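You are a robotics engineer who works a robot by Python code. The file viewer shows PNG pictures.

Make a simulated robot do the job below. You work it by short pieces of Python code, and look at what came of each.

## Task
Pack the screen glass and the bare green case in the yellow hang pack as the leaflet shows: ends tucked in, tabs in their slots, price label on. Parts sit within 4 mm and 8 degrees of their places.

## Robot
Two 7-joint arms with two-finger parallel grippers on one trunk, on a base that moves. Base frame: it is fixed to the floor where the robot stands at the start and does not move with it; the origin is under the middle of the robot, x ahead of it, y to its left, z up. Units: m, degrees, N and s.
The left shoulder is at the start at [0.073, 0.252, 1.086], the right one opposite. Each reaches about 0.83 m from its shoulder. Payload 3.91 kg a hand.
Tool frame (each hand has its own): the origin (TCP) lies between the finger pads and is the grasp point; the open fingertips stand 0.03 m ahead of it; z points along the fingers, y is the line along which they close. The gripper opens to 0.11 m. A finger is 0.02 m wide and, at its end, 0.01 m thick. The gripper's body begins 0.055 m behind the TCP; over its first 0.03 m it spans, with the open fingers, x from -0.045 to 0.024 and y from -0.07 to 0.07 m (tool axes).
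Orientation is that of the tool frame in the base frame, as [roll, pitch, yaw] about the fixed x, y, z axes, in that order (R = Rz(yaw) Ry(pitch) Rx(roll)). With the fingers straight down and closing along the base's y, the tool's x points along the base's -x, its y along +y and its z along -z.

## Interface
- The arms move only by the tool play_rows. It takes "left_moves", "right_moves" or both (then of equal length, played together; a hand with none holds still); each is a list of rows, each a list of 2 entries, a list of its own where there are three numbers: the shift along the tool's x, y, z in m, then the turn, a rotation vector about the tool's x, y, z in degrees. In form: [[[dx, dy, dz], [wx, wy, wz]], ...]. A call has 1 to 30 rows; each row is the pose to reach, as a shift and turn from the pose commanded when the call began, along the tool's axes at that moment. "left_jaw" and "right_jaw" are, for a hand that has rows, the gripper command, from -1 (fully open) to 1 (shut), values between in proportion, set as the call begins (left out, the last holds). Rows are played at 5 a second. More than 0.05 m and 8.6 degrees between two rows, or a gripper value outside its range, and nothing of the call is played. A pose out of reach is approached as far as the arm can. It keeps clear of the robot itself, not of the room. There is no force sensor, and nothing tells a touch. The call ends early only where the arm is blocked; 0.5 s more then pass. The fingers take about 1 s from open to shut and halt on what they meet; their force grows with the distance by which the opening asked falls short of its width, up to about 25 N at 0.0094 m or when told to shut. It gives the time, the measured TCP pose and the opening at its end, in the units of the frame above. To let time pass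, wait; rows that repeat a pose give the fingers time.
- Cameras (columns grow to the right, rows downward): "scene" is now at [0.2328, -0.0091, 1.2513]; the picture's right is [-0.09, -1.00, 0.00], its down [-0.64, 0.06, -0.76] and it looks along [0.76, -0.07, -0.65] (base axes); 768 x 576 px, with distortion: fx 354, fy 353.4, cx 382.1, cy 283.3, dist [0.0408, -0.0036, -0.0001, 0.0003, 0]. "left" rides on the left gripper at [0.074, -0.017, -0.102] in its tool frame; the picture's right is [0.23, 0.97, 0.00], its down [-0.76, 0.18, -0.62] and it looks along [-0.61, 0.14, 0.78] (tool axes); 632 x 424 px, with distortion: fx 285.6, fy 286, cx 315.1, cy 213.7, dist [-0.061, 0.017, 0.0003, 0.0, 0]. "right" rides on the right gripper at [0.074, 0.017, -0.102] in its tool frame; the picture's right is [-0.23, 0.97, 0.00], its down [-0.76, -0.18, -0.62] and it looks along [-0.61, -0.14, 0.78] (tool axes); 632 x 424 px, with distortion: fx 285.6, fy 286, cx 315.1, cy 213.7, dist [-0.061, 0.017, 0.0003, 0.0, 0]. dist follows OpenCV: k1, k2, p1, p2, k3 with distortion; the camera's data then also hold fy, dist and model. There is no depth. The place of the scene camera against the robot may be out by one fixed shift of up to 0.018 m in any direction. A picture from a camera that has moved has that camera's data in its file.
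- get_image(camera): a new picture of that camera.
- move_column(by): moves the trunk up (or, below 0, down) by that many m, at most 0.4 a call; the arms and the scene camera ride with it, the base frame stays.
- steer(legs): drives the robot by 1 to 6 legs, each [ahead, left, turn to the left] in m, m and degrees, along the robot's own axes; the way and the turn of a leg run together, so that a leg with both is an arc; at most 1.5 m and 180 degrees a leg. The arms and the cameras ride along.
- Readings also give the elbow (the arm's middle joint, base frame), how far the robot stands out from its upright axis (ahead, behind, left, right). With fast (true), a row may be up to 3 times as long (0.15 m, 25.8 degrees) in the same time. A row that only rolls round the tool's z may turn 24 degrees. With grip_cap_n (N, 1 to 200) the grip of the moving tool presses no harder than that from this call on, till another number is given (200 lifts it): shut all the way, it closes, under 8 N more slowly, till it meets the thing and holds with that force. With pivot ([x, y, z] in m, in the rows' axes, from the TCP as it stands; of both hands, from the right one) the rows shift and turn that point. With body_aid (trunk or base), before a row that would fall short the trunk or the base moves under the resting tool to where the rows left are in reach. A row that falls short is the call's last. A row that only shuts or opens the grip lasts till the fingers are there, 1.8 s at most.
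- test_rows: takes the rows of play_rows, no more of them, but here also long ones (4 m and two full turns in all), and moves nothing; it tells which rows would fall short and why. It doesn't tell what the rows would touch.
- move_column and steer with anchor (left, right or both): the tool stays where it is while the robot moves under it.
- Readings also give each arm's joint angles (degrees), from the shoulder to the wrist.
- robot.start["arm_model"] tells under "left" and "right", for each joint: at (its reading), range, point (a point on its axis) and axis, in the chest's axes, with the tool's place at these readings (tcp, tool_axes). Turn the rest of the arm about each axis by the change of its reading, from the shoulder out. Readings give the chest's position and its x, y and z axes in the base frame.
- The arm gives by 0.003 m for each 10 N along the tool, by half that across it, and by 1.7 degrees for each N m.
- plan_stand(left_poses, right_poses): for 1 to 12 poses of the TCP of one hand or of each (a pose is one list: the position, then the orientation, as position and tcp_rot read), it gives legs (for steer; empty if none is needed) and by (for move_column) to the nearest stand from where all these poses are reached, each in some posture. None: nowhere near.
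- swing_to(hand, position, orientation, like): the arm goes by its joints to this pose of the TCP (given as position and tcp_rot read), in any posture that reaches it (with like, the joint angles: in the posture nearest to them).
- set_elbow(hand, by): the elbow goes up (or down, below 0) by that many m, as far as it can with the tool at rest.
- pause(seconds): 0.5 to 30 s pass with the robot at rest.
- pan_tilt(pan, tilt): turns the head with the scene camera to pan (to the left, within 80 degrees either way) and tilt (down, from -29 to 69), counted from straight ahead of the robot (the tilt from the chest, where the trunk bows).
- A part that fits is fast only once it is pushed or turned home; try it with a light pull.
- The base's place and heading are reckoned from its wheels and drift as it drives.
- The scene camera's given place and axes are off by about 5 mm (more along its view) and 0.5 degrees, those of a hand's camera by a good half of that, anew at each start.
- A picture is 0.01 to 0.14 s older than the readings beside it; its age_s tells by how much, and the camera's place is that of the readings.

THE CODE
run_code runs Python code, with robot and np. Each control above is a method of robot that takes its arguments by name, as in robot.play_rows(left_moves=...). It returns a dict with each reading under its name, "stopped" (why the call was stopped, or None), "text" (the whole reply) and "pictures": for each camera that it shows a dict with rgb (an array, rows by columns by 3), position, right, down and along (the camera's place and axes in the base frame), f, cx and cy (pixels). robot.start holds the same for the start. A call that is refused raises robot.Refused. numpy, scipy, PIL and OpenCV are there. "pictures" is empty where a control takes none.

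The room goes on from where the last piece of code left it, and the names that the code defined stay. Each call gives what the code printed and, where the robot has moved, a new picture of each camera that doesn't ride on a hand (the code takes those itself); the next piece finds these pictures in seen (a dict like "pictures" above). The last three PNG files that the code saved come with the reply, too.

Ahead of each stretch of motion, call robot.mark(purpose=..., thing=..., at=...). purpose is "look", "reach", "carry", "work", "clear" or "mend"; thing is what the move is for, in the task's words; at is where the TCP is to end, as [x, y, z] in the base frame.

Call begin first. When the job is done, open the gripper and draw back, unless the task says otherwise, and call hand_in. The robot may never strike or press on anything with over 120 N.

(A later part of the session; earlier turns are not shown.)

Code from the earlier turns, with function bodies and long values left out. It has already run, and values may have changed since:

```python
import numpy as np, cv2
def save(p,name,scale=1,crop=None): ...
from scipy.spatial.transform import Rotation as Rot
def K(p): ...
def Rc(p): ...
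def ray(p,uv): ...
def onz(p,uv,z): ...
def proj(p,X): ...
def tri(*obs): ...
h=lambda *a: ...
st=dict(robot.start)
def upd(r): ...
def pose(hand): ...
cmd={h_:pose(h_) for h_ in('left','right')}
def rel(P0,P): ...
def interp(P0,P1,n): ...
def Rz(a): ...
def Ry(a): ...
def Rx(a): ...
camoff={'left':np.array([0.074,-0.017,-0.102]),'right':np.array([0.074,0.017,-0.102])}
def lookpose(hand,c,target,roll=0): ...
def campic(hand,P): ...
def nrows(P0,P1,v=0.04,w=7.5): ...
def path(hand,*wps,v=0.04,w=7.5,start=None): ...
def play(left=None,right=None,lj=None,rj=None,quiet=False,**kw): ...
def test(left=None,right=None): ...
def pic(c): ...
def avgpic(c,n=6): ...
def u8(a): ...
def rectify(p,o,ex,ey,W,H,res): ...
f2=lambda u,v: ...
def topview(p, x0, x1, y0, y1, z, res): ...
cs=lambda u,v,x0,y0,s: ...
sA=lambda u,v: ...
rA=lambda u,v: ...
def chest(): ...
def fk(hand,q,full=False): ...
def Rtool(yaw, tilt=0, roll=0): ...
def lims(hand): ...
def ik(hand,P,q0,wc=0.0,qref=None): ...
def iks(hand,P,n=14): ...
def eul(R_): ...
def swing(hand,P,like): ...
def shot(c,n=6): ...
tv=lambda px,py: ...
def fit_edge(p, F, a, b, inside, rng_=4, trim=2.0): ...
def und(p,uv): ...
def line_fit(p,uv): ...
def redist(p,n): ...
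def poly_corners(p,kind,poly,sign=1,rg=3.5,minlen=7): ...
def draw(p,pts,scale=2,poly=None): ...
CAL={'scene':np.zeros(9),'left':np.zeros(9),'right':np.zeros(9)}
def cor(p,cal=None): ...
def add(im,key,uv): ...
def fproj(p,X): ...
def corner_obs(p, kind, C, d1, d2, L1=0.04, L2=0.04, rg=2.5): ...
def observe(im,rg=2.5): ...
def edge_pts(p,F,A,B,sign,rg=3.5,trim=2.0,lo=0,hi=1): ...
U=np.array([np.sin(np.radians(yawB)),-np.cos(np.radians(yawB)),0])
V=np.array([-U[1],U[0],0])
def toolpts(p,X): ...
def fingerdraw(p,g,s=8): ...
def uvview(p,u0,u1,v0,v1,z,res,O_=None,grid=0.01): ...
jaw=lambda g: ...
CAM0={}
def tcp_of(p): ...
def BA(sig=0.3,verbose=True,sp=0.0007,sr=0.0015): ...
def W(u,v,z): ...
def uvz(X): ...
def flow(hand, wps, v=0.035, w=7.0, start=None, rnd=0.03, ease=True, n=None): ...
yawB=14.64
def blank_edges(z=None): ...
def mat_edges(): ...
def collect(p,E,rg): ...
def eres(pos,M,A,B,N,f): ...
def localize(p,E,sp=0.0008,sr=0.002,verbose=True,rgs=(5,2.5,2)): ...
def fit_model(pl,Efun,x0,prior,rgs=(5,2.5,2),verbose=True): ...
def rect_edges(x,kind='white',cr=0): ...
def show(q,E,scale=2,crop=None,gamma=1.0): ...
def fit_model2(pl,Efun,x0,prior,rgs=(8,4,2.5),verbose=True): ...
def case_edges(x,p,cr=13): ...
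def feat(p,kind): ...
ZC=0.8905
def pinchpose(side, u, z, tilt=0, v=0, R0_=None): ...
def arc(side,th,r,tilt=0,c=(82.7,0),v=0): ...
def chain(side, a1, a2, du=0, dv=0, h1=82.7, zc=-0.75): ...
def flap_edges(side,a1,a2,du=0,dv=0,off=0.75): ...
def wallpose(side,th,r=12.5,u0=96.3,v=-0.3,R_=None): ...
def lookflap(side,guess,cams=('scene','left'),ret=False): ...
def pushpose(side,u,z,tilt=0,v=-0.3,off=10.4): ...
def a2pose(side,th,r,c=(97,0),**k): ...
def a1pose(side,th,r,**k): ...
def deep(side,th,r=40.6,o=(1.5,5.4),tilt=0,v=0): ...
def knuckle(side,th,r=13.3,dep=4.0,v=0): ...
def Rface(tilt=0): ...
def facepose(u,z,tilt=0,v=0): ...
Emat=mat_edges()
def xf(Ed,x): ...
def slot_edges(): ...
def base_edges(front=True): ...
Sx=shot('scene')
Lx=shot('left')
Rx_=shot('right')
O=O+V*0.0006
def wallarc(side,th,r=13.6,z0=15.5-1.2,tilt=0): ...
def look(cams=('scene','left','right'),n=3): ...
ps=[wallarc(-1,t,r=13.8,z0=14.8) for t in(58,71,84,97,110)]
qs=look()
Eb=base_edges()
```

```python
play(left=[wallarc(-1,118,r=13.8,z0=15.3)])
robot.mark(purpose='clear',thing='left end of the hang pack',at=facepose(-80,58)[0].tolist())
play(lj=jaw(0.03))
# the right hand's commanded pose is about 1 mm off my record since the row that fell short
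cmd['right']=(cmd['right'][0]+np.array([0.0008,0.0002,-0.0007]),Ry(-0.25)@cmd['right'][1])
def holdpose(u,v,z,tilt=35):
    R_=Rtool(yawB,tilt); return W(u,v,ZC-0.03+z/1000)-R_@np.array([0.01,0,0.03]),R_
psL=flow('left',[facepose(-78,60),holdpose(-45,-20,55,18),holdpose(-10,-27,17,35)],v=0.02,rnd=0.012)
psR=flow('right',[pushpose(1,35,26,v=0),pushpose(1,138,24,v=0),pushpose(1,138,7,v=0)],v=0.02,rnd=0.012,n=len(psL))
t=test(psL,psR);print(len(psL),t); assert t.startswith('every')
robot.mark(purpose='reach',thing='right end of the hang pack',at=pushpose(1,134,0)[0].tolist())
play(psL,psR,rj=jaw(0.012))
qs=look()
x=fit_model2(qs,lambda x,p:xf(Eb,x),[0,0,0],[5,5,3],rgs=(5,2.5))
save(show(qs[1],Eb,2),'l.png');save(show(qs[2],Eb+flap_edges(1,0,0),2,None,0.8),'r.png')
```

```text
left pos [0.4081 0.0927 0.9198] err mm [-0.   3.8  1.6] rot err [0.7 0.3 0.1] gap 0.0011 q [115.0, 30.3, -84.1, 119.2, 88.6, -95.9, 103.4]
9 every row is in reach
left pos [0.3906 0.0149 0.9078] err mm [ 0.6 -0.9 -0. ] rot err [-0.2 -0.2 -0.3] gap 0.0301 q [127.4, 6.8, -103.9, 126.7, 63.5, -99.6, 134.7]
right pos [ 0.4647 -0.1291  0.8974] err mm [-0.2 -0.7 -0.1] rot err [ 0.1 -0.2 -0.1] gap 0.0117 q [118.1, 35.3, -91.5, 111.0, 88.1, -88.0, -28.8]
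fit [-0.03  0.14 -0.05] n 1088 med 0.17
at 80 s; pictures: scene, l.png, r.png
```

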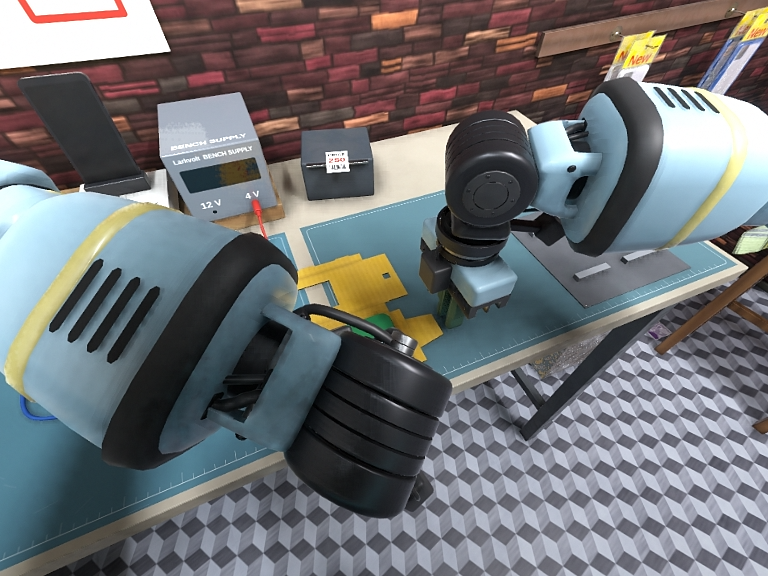

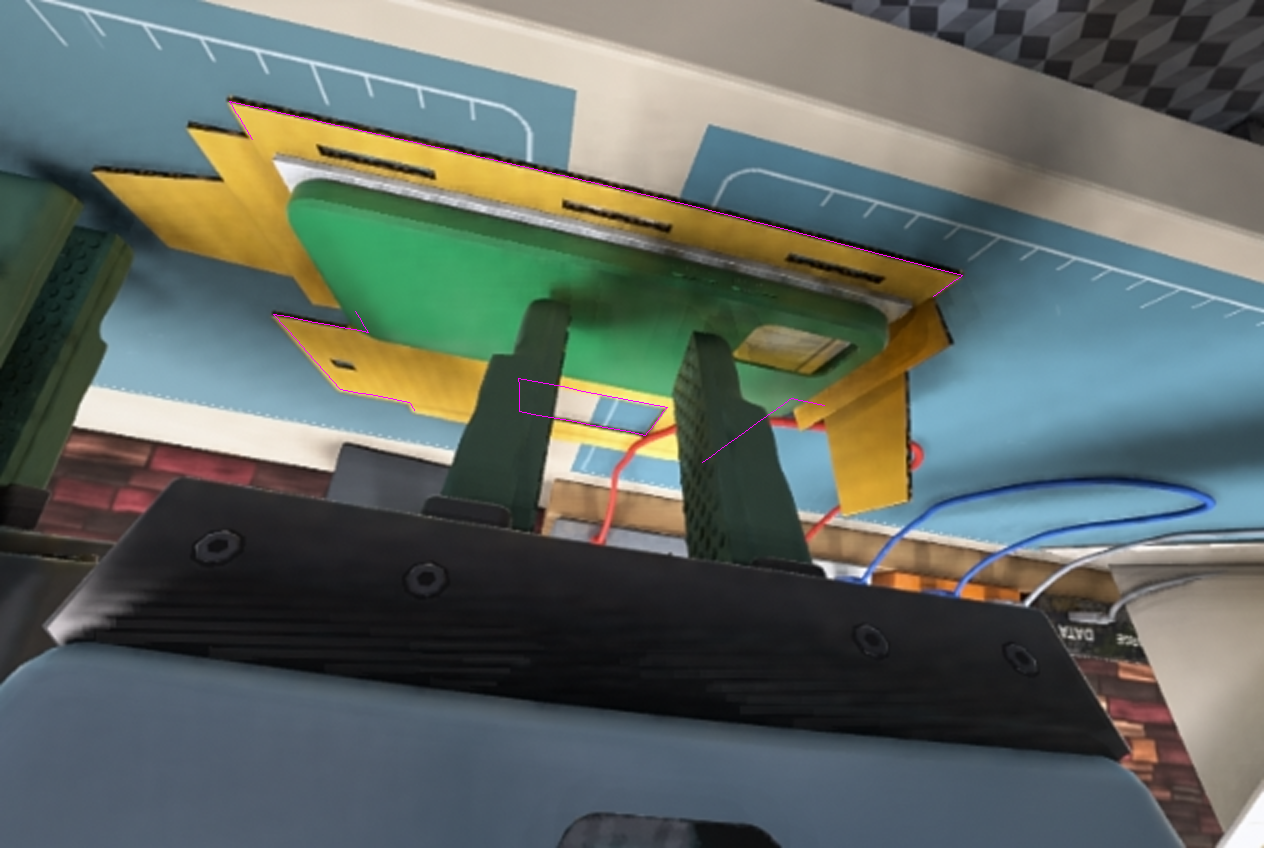

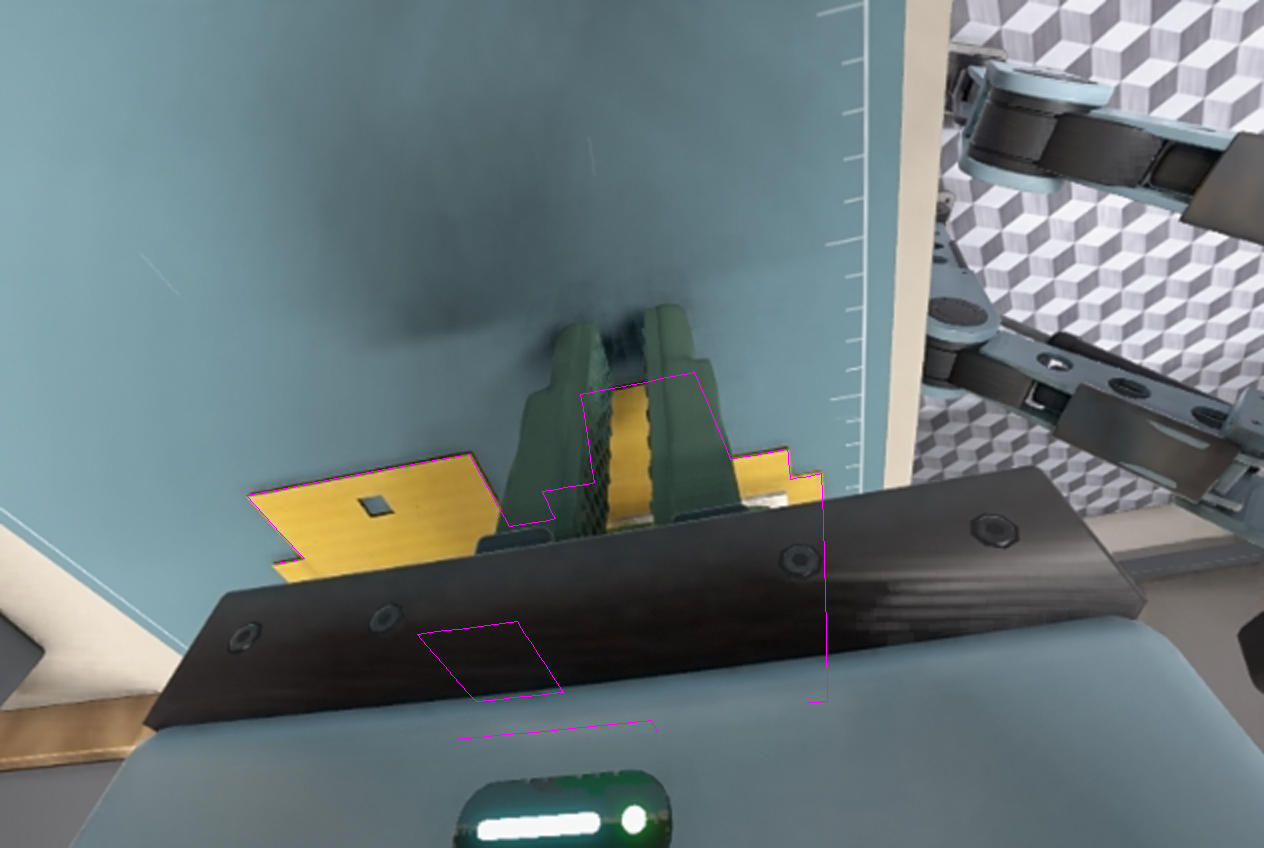

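```python
x=fit_model2(qs[1:2],lambda x,p:flap_edges(-1,x[0],x[1]),[68,20],[20,20],rgs=(10,5,2.5))
psL=[holdpose(-10,v,z) for v,z in((-27,14.5),(-26.8,12),(-26.4,10),(-26,8.3),(-25.8,7.3),(-25.8,7.3))]
psR=[pushpose(1,*a,v=0) for a in((138,4),(138,1.5),(137.5,0),(136.5,-0.9),(136.3,-0.9),(136.3,-0.9))]
play(psL,psR)
qa=look(('right','left'))
play(right=[pushpose(1,134,-0.9,v=0),pushpose(1,131.5,-0.9,v=0)])
qb=look(('right','left'))
def tipcorner(q):
    # where the finger's inner tip corner is, from the localized hand camera
    p=dict(q); c=CAL[q['cam']]; M=Rc(q)@Rot.from_rotvec(c[3:6]).as_matrix().T; pos=q['position']-M@c[:3]
    R_=M@CAM0[q['cam']][1].T; return uvz(pos-R_@camoff[q['cam']]+R_@np.array([-0.0104,0,0.03]))
print(tipcorner(qa[0]),tipcorner(qb[0]))
save(np.vstack([show(q[0],[],7,(240,130,400,220),0.7) for q in(qa,qb)]),'r.png');save(np.vstack([show(q[1],[],6,(0,40,200,160),0.7) for q in(qa,qb)]),'l.png')
```

```text
fit [65.6  16.47] n 176 med 0.31
left pos [0.3898 0.0152 0.9031] err mm [-1.4 -0.9  5. ] rot err [-0.1 -0.4 -0.2] gap 0.0303 q [126.8, 6.7, -104.6, 126.5, 62.5, -99.6, 135.0]
right pos [ 0.4643 -0.1278  0.8901] err mm [-0.2 -1.1  0.5] rot err [ 0.1 -0.2 -0.1] gap 0.0117 q [117.4, 34.9, -91.9, 110.7, 87.2, -87.6, -28.6]
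right pos [ 0.4614 -0.1238  0.8895] err mm [-1.9 -1.7 -0.1] rot err [ 0.1 -0.2 -0.1] gap 0.0117 q [117.3, 34.3, -91.9, 110.8, 87.2, -87.7, -28.0]
[136.3  -1.5  -1.3] [132.   -1.6  -0.8]
at 82 s; pictures: scene, r.png, l.png
```

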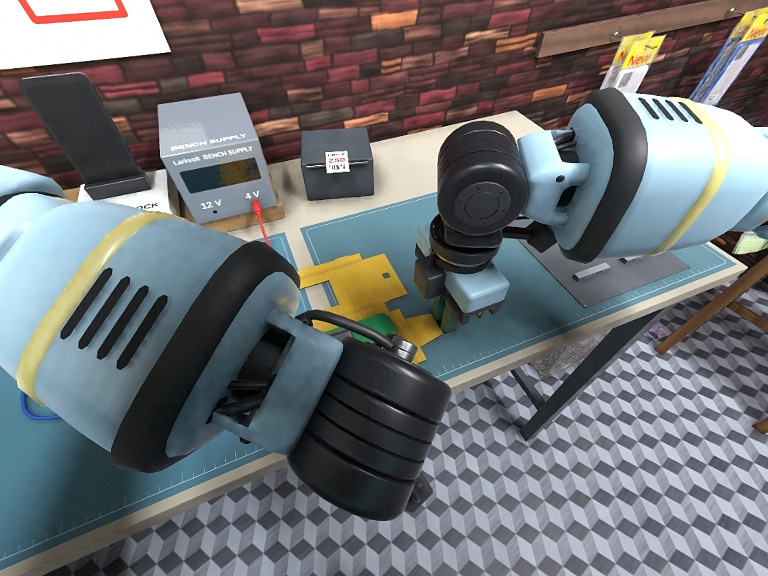

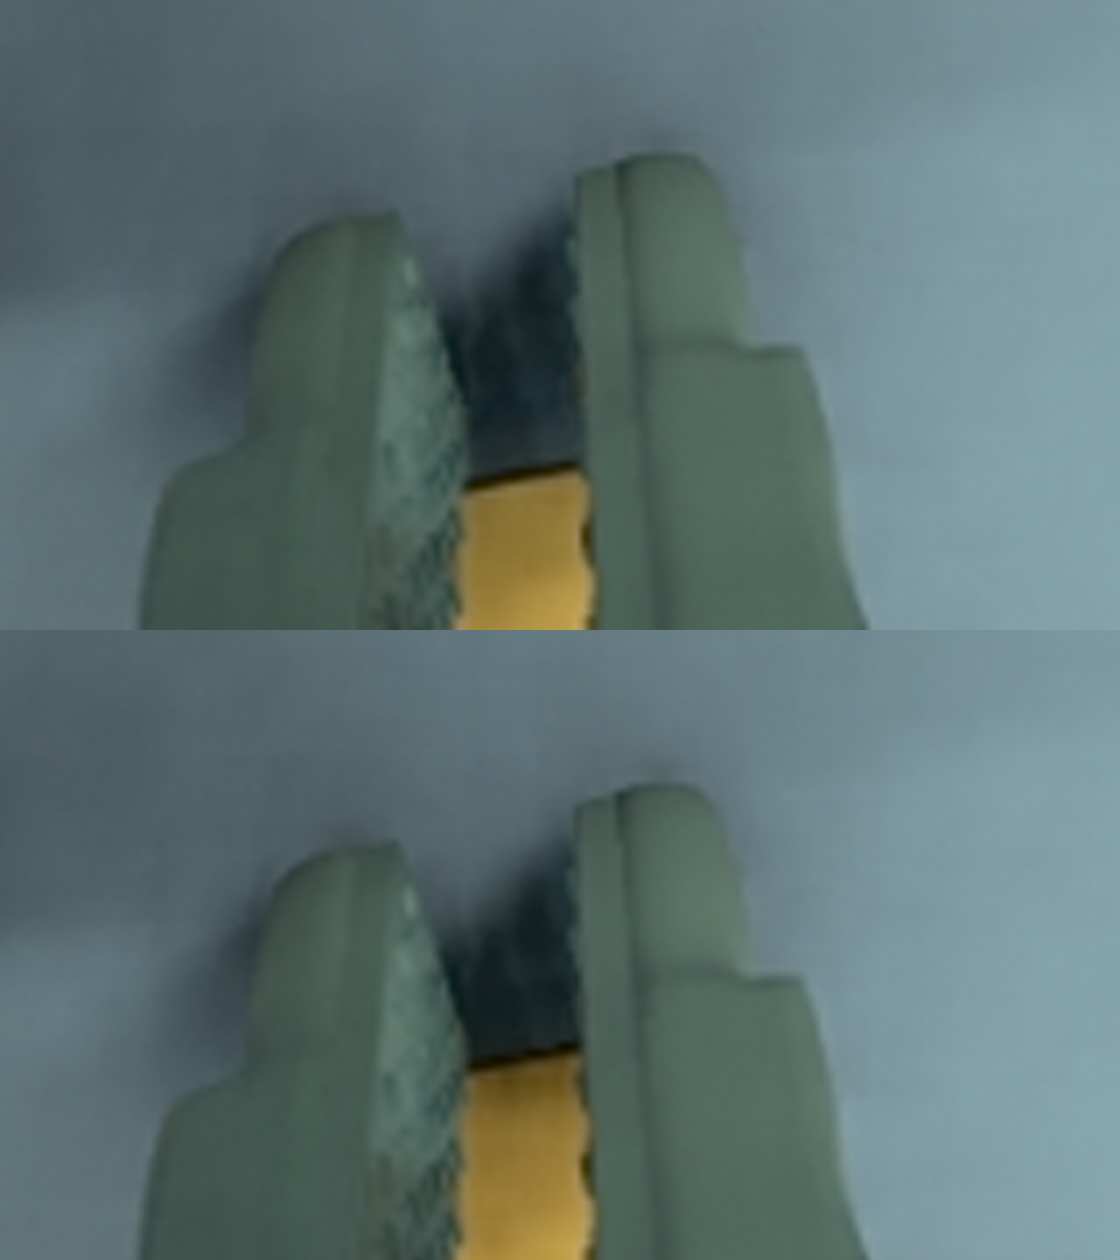

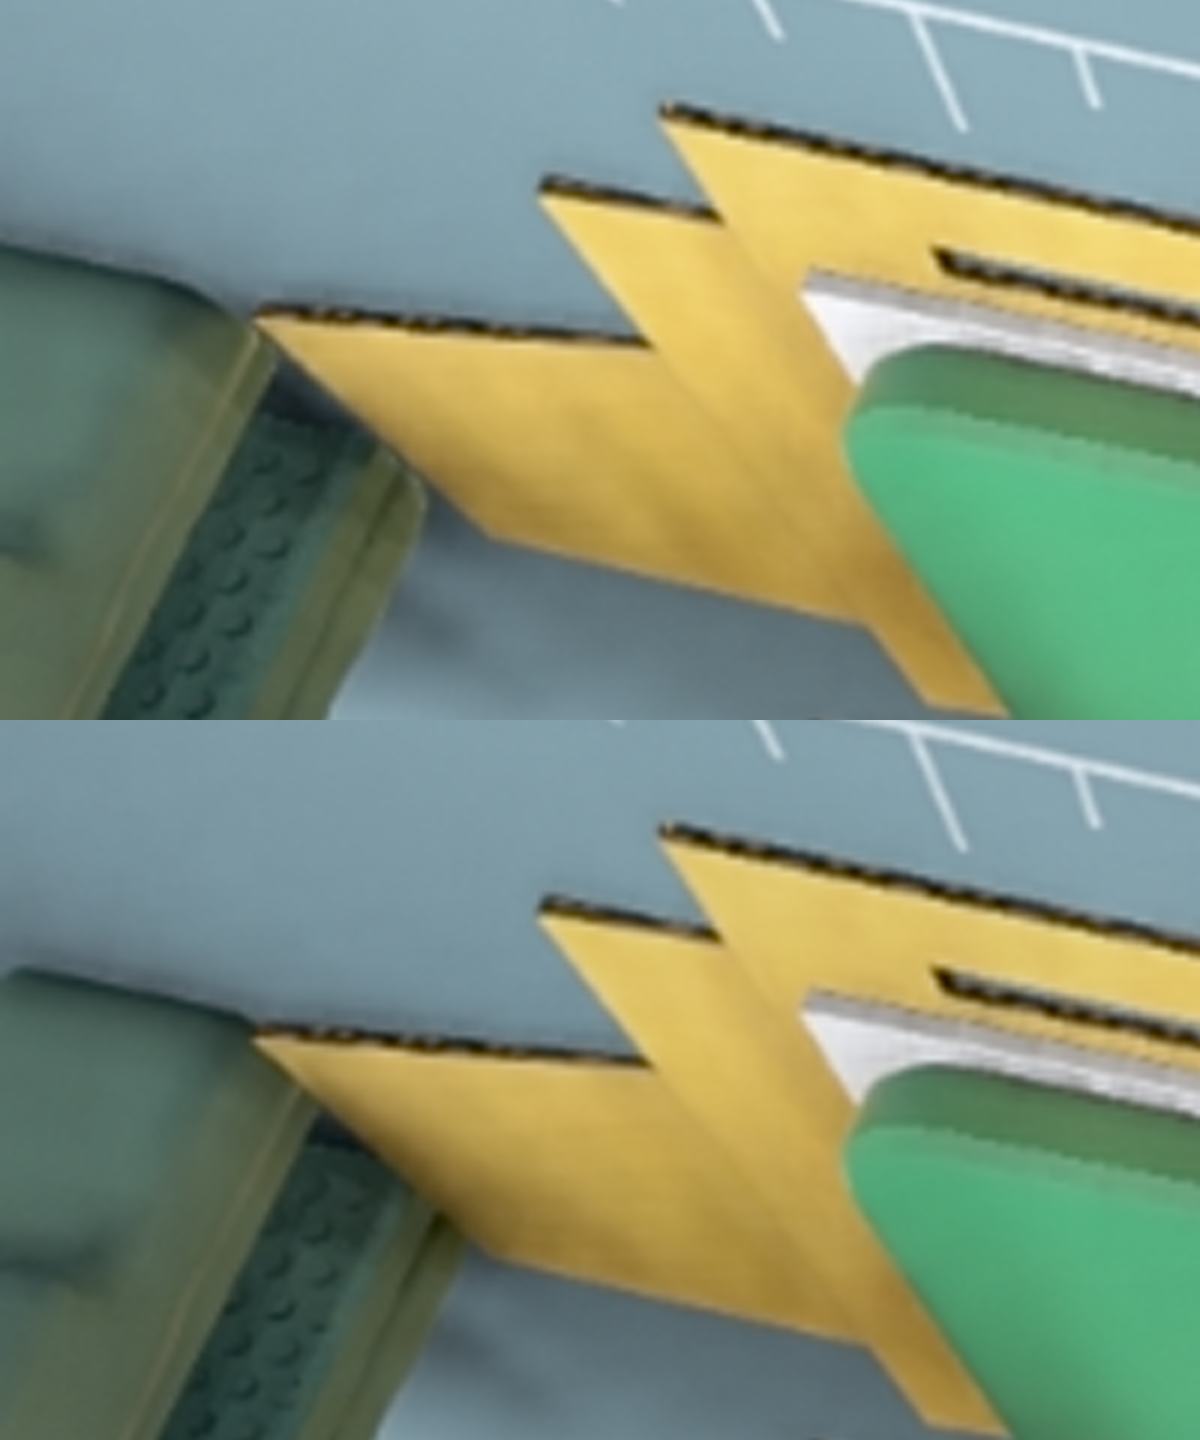

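```python
robot.mark(purpose='work',thing='right end of the hang pack',at=a2pose(1,112,34.4,c=(95.5,0.3),v=0)[0].tolist())
play(right=[pushpose(1,129.9,-0.9,v=0)]+[a2pose(1,t,34.4,c=(95.5,0.1),v=0) for t in(0,3,8,15,23,32,41)])
qs=look(('left','right'))
x=fit_model2(qs[:1],lambda x,p:flap_edges(1,x[0],x[1]),[0,41],[2,20],rgs=(10,5,2.5))
save(show(qs[0],[],5,(0,40,240,220),0.7),'l.png')
```

```text
right pos [ 0.4587 -0.114   0.9143] err mm [-2.  -1.6  1.1] rot err [ 0.1 -0.2 -0.1] gap 0.0118 q [119.1, 32.9, -90.0, 110.7, 89.6, -89.9, -26.7]
fit [ 3.97 39.22] n 287 med 0.31
at 84 s; pictures: scene, l.png
```

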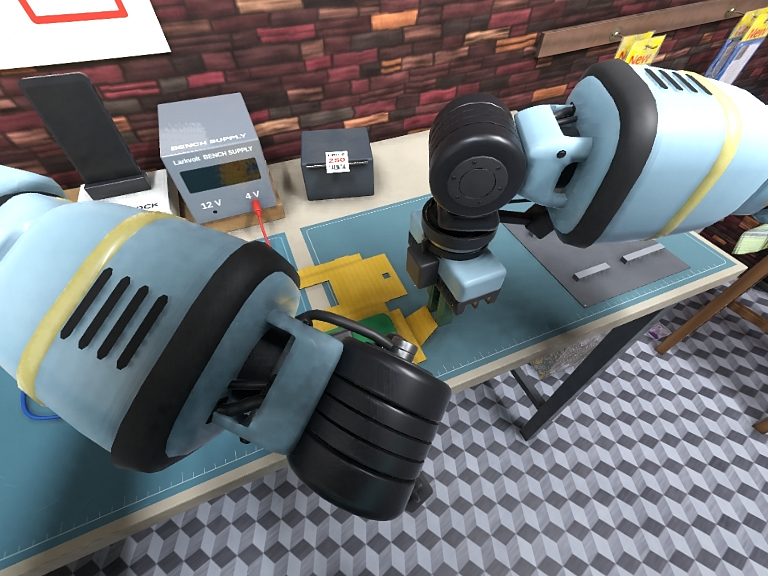

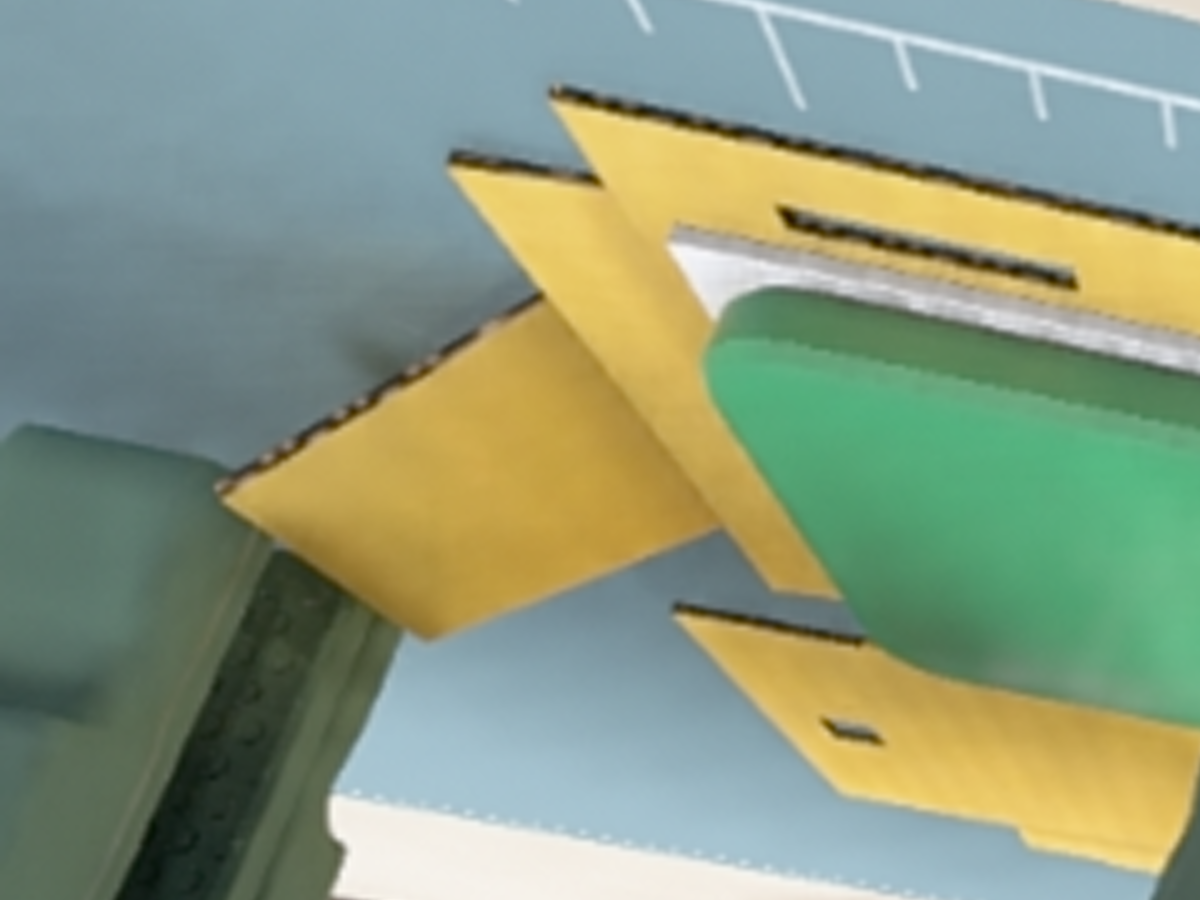

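```python
ps=[a2pose(1,t,r_,c=(95.5,0.1),v=0) for t,r_ in((48,33.9),(57,33.4),(68,33),(80,32.7),(92,32.5),(104,32.3),(114,32.2))]
print(test(right=ps))
play(right=ps)
qs=look(('left','right'))
x=fit_model2(qs[:1],lambda x,p:flap_edges(1,x[0],x[1]),[0,114],[2,20],rgs=(10,5,2.5))
save(show(qs[0],flap_edges(1,0,114),5,(0,40,240,220),0.7),'l.png')
```

```text
every row is in reach
right pos [ 0.4509 -0.0765  0.9199] err mm [ 0.  -1.9 -0.1] rot err [ 0.1 -0.2 -0.1] gap 0.0117 q [119.3, 27.0, -89.2, 109.3, 90.0, -90.6, -22.2]
fit [  7.52 110.55] n 210 med 0.35
at 86 s; pictures: scene, l.png
```

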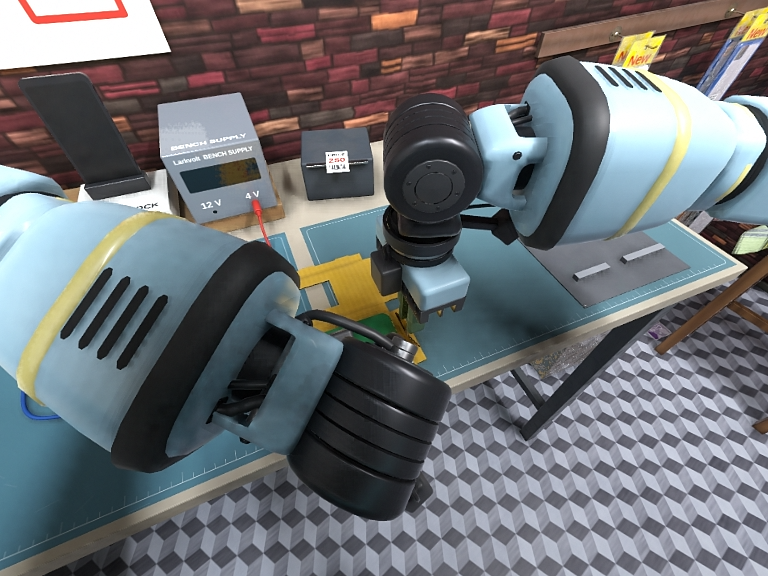

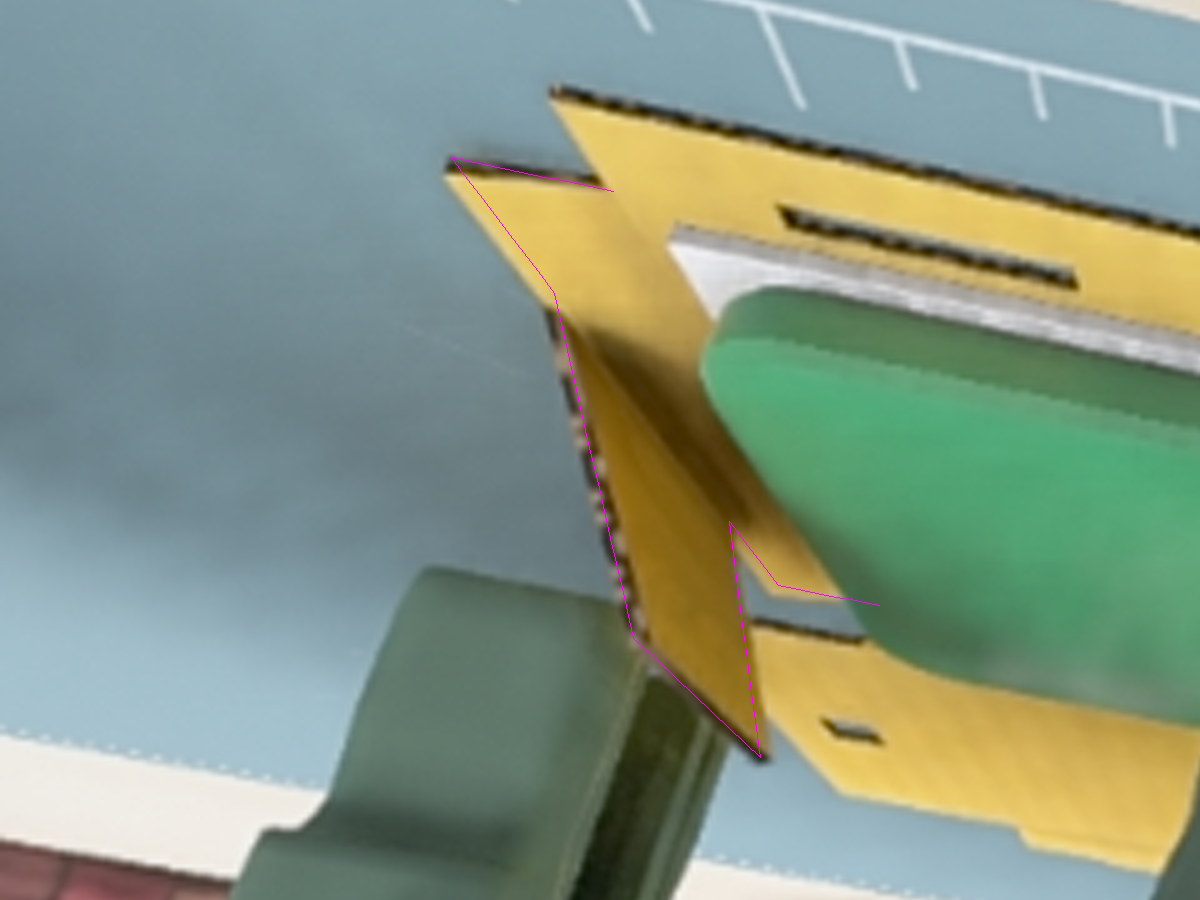

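```python
def facepose2(u,z,tilt=0,v=0):
    R_=Rface(tilt)@Rz(180); return W(u,v,ZC-0.03+z/1000)-R_[:,2]*0.03,R_
ps=flow('right',[(W(104,0,ZC+0.036),Rtool(yawB+90+3)),(W(112,0,ZC+0.046),Rtool(yawB+90+25)),facepose2(98,44)],w=8,v=0.015,ease=False)
ps2=[facepose2(97,z) for z in(30,16)]+[facepose2(82.7+13.8*np.cos(t),15+14*np.sin(t)) for t in np.radians([30,60,90,120])]
t=test(right=ps+ps2);print(len(ps),t); assert t.startswith('every')
robot.mark(purpose='reach',thing='right end of the hang pack',at=facepose2(97,16)[0].tolist())
play(right=ps,rj=jaw(0.038))
qs=look(('left','right'))
x=fit_model2(qs[:1],lambda x,p:flap_edges(1,x[0],x[1]),[0,82],[1,20],rgs=(10,5,2.5))
save(show(qs[0],flap_edges(1,*x),5,(0,40,240,220),0.7),'l.png');save(show(qs[1],flap_edges(1,*x),2),'r.png')
```

```text
12 every row is in reach
right pos [ 0.4522 -0.08    0.9339] err mm [ 0.  -0.4 -0.6] rot err [-0.1 -0.1  0.1] gap 0.0373 q [119.9, 27.5, -87.5, 109.2, 91.3, -92.5, -112.8]
fit [ 1.94 71.73] n 271 med 0.38
at 89 s; pictures: scene, l.png, r.png
```

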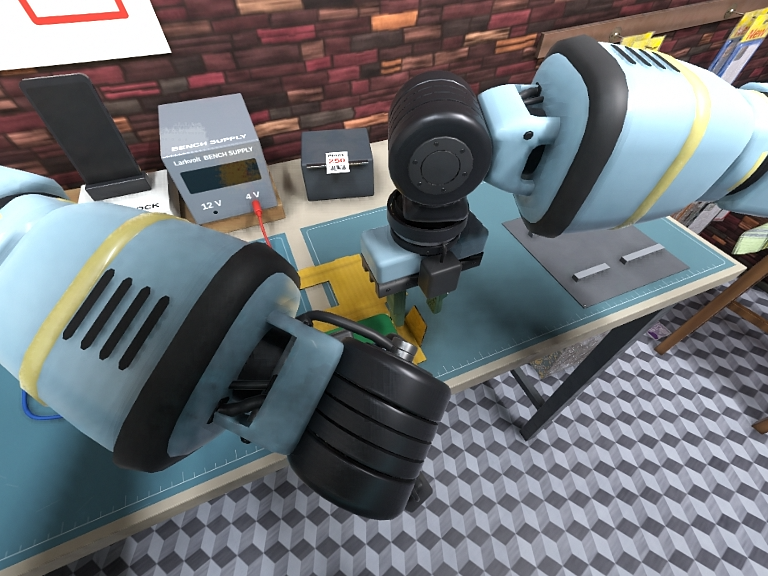

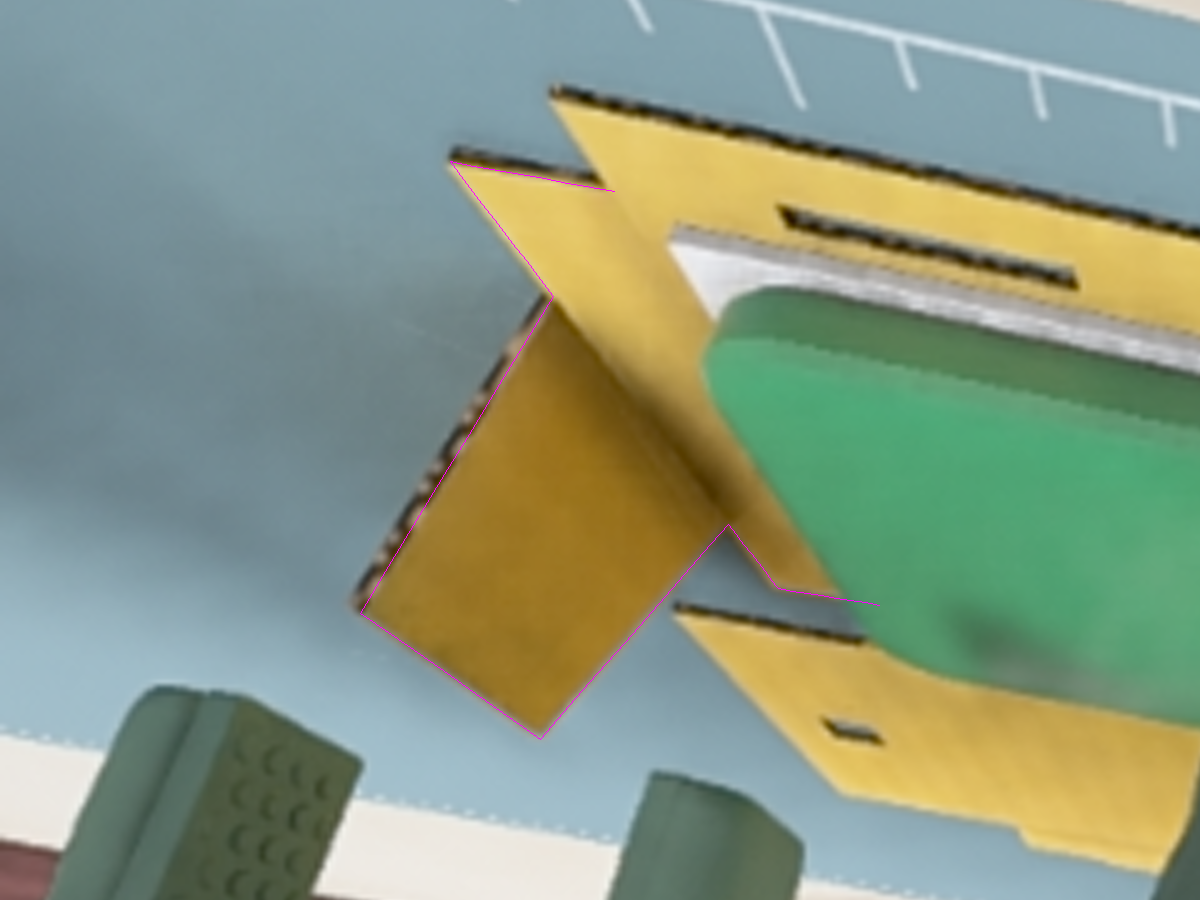

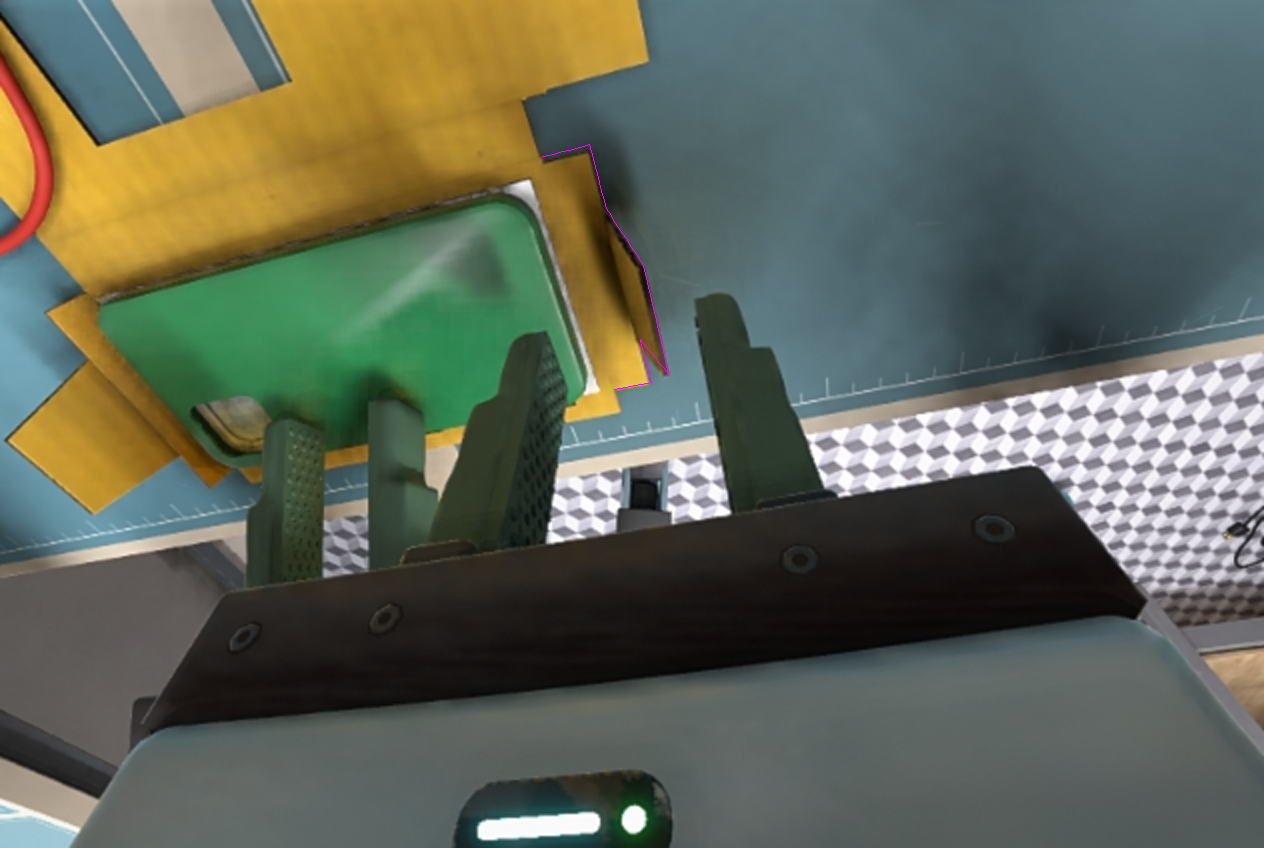

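```python
play(right=[facepose2(97.3,z) for z in(36,26,18,15)])
play(rj=1.0); print(st['right_finger_gap'])
def wallarc2(th,r=13.8,z0=15.0):
    t=np.radians(th); return facepose2(82.9+r*np.cos(t),z0+14.0*np.sin(t))
robot.mark(purpose='work',thing='right end of the hang pack',at=wallarc2(115)[0].tolist())
play(right=[wallarc2(t) for t in(8,18,30,43,56,70,84,97,108)])
qs=look(('left','right'))
x=fit_model2(qs,lambda x,p:xf(Eb,x),[0,0,0],[5,5,3],rgs=(5,2.5))
save(show(qs[0],flap_edges(1,95,-5),5,(0,40,240,220),0.7),'l.png');save(show(qs[1],[],3,(20,40,420,280),0.8),'r.png')
```

```text
right pos [ 0.4524 -0.0798  0.9041] err mm [ 0.4 -0.8 -1.4] rot err [-0.  -0.  -0.3] gap 0.0373 q [116.9, 27.4, -89.3, 109.2, 87.8, -90.4, -112.7]
0.0013
right pos [ 0.4481 -0.0612  0.9184] err mm [ 0.8 -0.3 -0.4] rot err [-0.3 -0.2 -0. ] gap 0.0013 q [118.7, 24.5, -89.0, 108.3, 89.6, -91.1, -110.7]
fit [0.07 0.25 0.02] n 1047 med 0.34
at 95 s; pictures: scene, l.png, r.png
```

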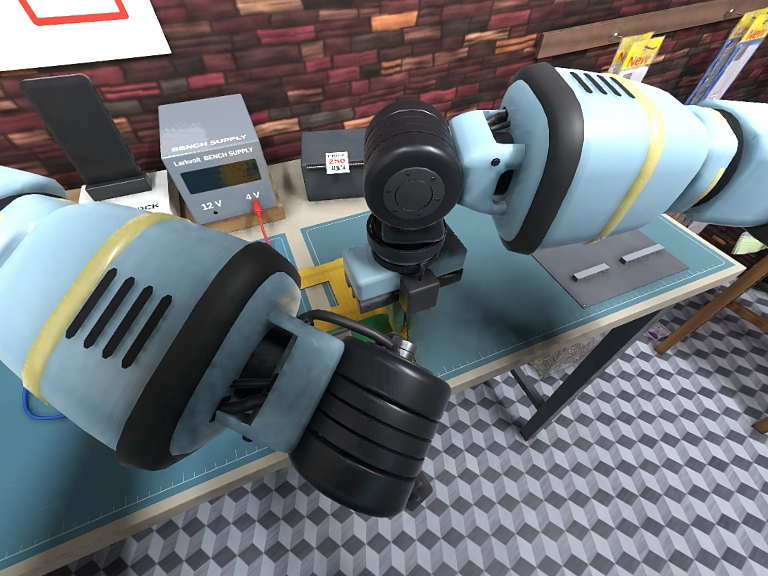

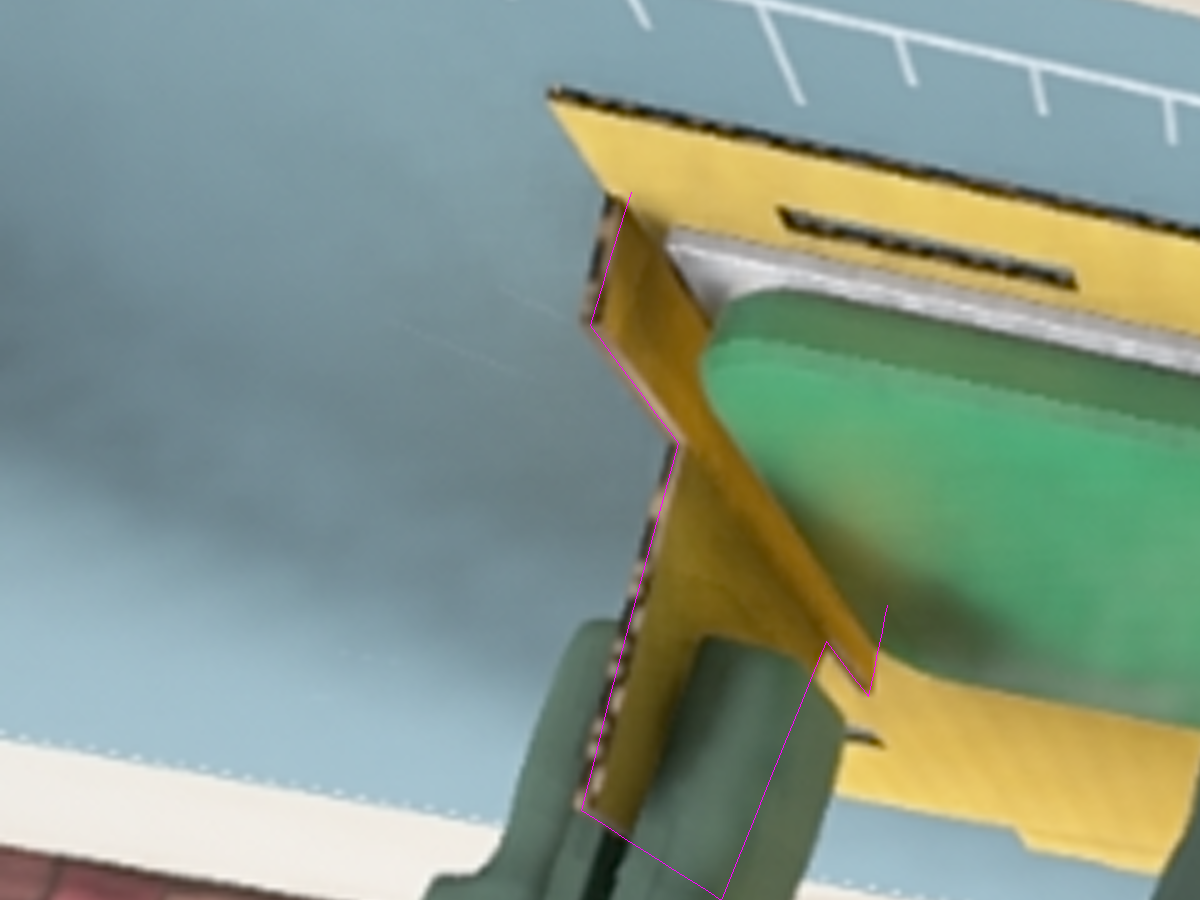

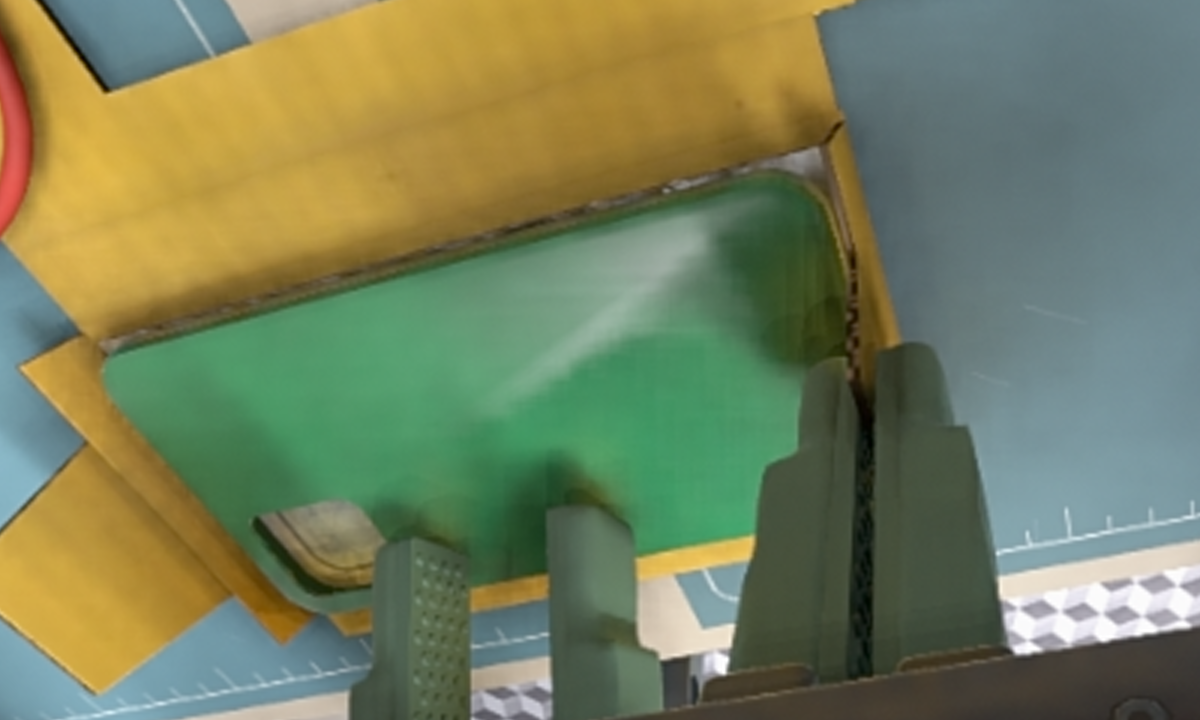

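```python
ps=[facepose2(76.6,28.3),facepose2(74.6,27.6)]
print(test(right=ps)); play(right=ps)
qs=look(('left','right')); a=show(qs[0],flap_edges(1,110,-20),4,(0,40,240,220),0.7)
x=fit_model2(qs[:1],lambda x,p:flap_edges(1,x[0],x[1]),[110,-20],[20,20],rgs=(4,2.5))
upd(robot.pause(seconds=3))
robot.mark(purpose='clear',thing='right end of the hang pack',at=facepose2(80,28)[0].tolist())
play(right=[facepose2(78,28),facepose2(82,28),facepose2(84,28)],rj=jaw(0.034))
qs=look(('left','right'))
x=fit_model2(qs,lambda x,p:flap_edges(1,x[0],x[1]),[72,12],[20,20],rgs=(8,4,2.5))
save(np.vstack([a,show(qs[0],flap_edges(1,*x),4,(0,40,240,220),0.7)]),'l.png');save(show(qs[1],flap_edges(1,*x),3,(20,40,420,280),0.8),'r.png')
xl=fit_model2(qs,lambda x,p:flap_edges(-1,x[0],x[1]),[66,16],[20,20],rgs=(5,2.5))
```

```text
every row is in reach
right pos [ 0.4468 -0.0595  0.9174] err mm [ 0.5 -2.5 -0.7] rot err [-0.5 -0.2 -0.1] gap 0.0013 q [118.6, 24.1, -89.1, 108.2, 89.5, -91.2, -110.4]
fit [101.61  -8.06] n 81 med 0.34
right pos [ 0.449  -0.0649  0.9173] err mm [ 0.4  1.2 -1.2] rot err [ 0.1  0.2 -0. ] gap 0.0343 q [118.4, 25.4, -88.8, 108.5, 89.6, -91.0, -111.4]
fit [74.99  5.7 ] n 269 med 0.37
fit [65.81 16.69] n 448 med 0.38
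at 99 s; pictures: scene, l.png, r.png
```

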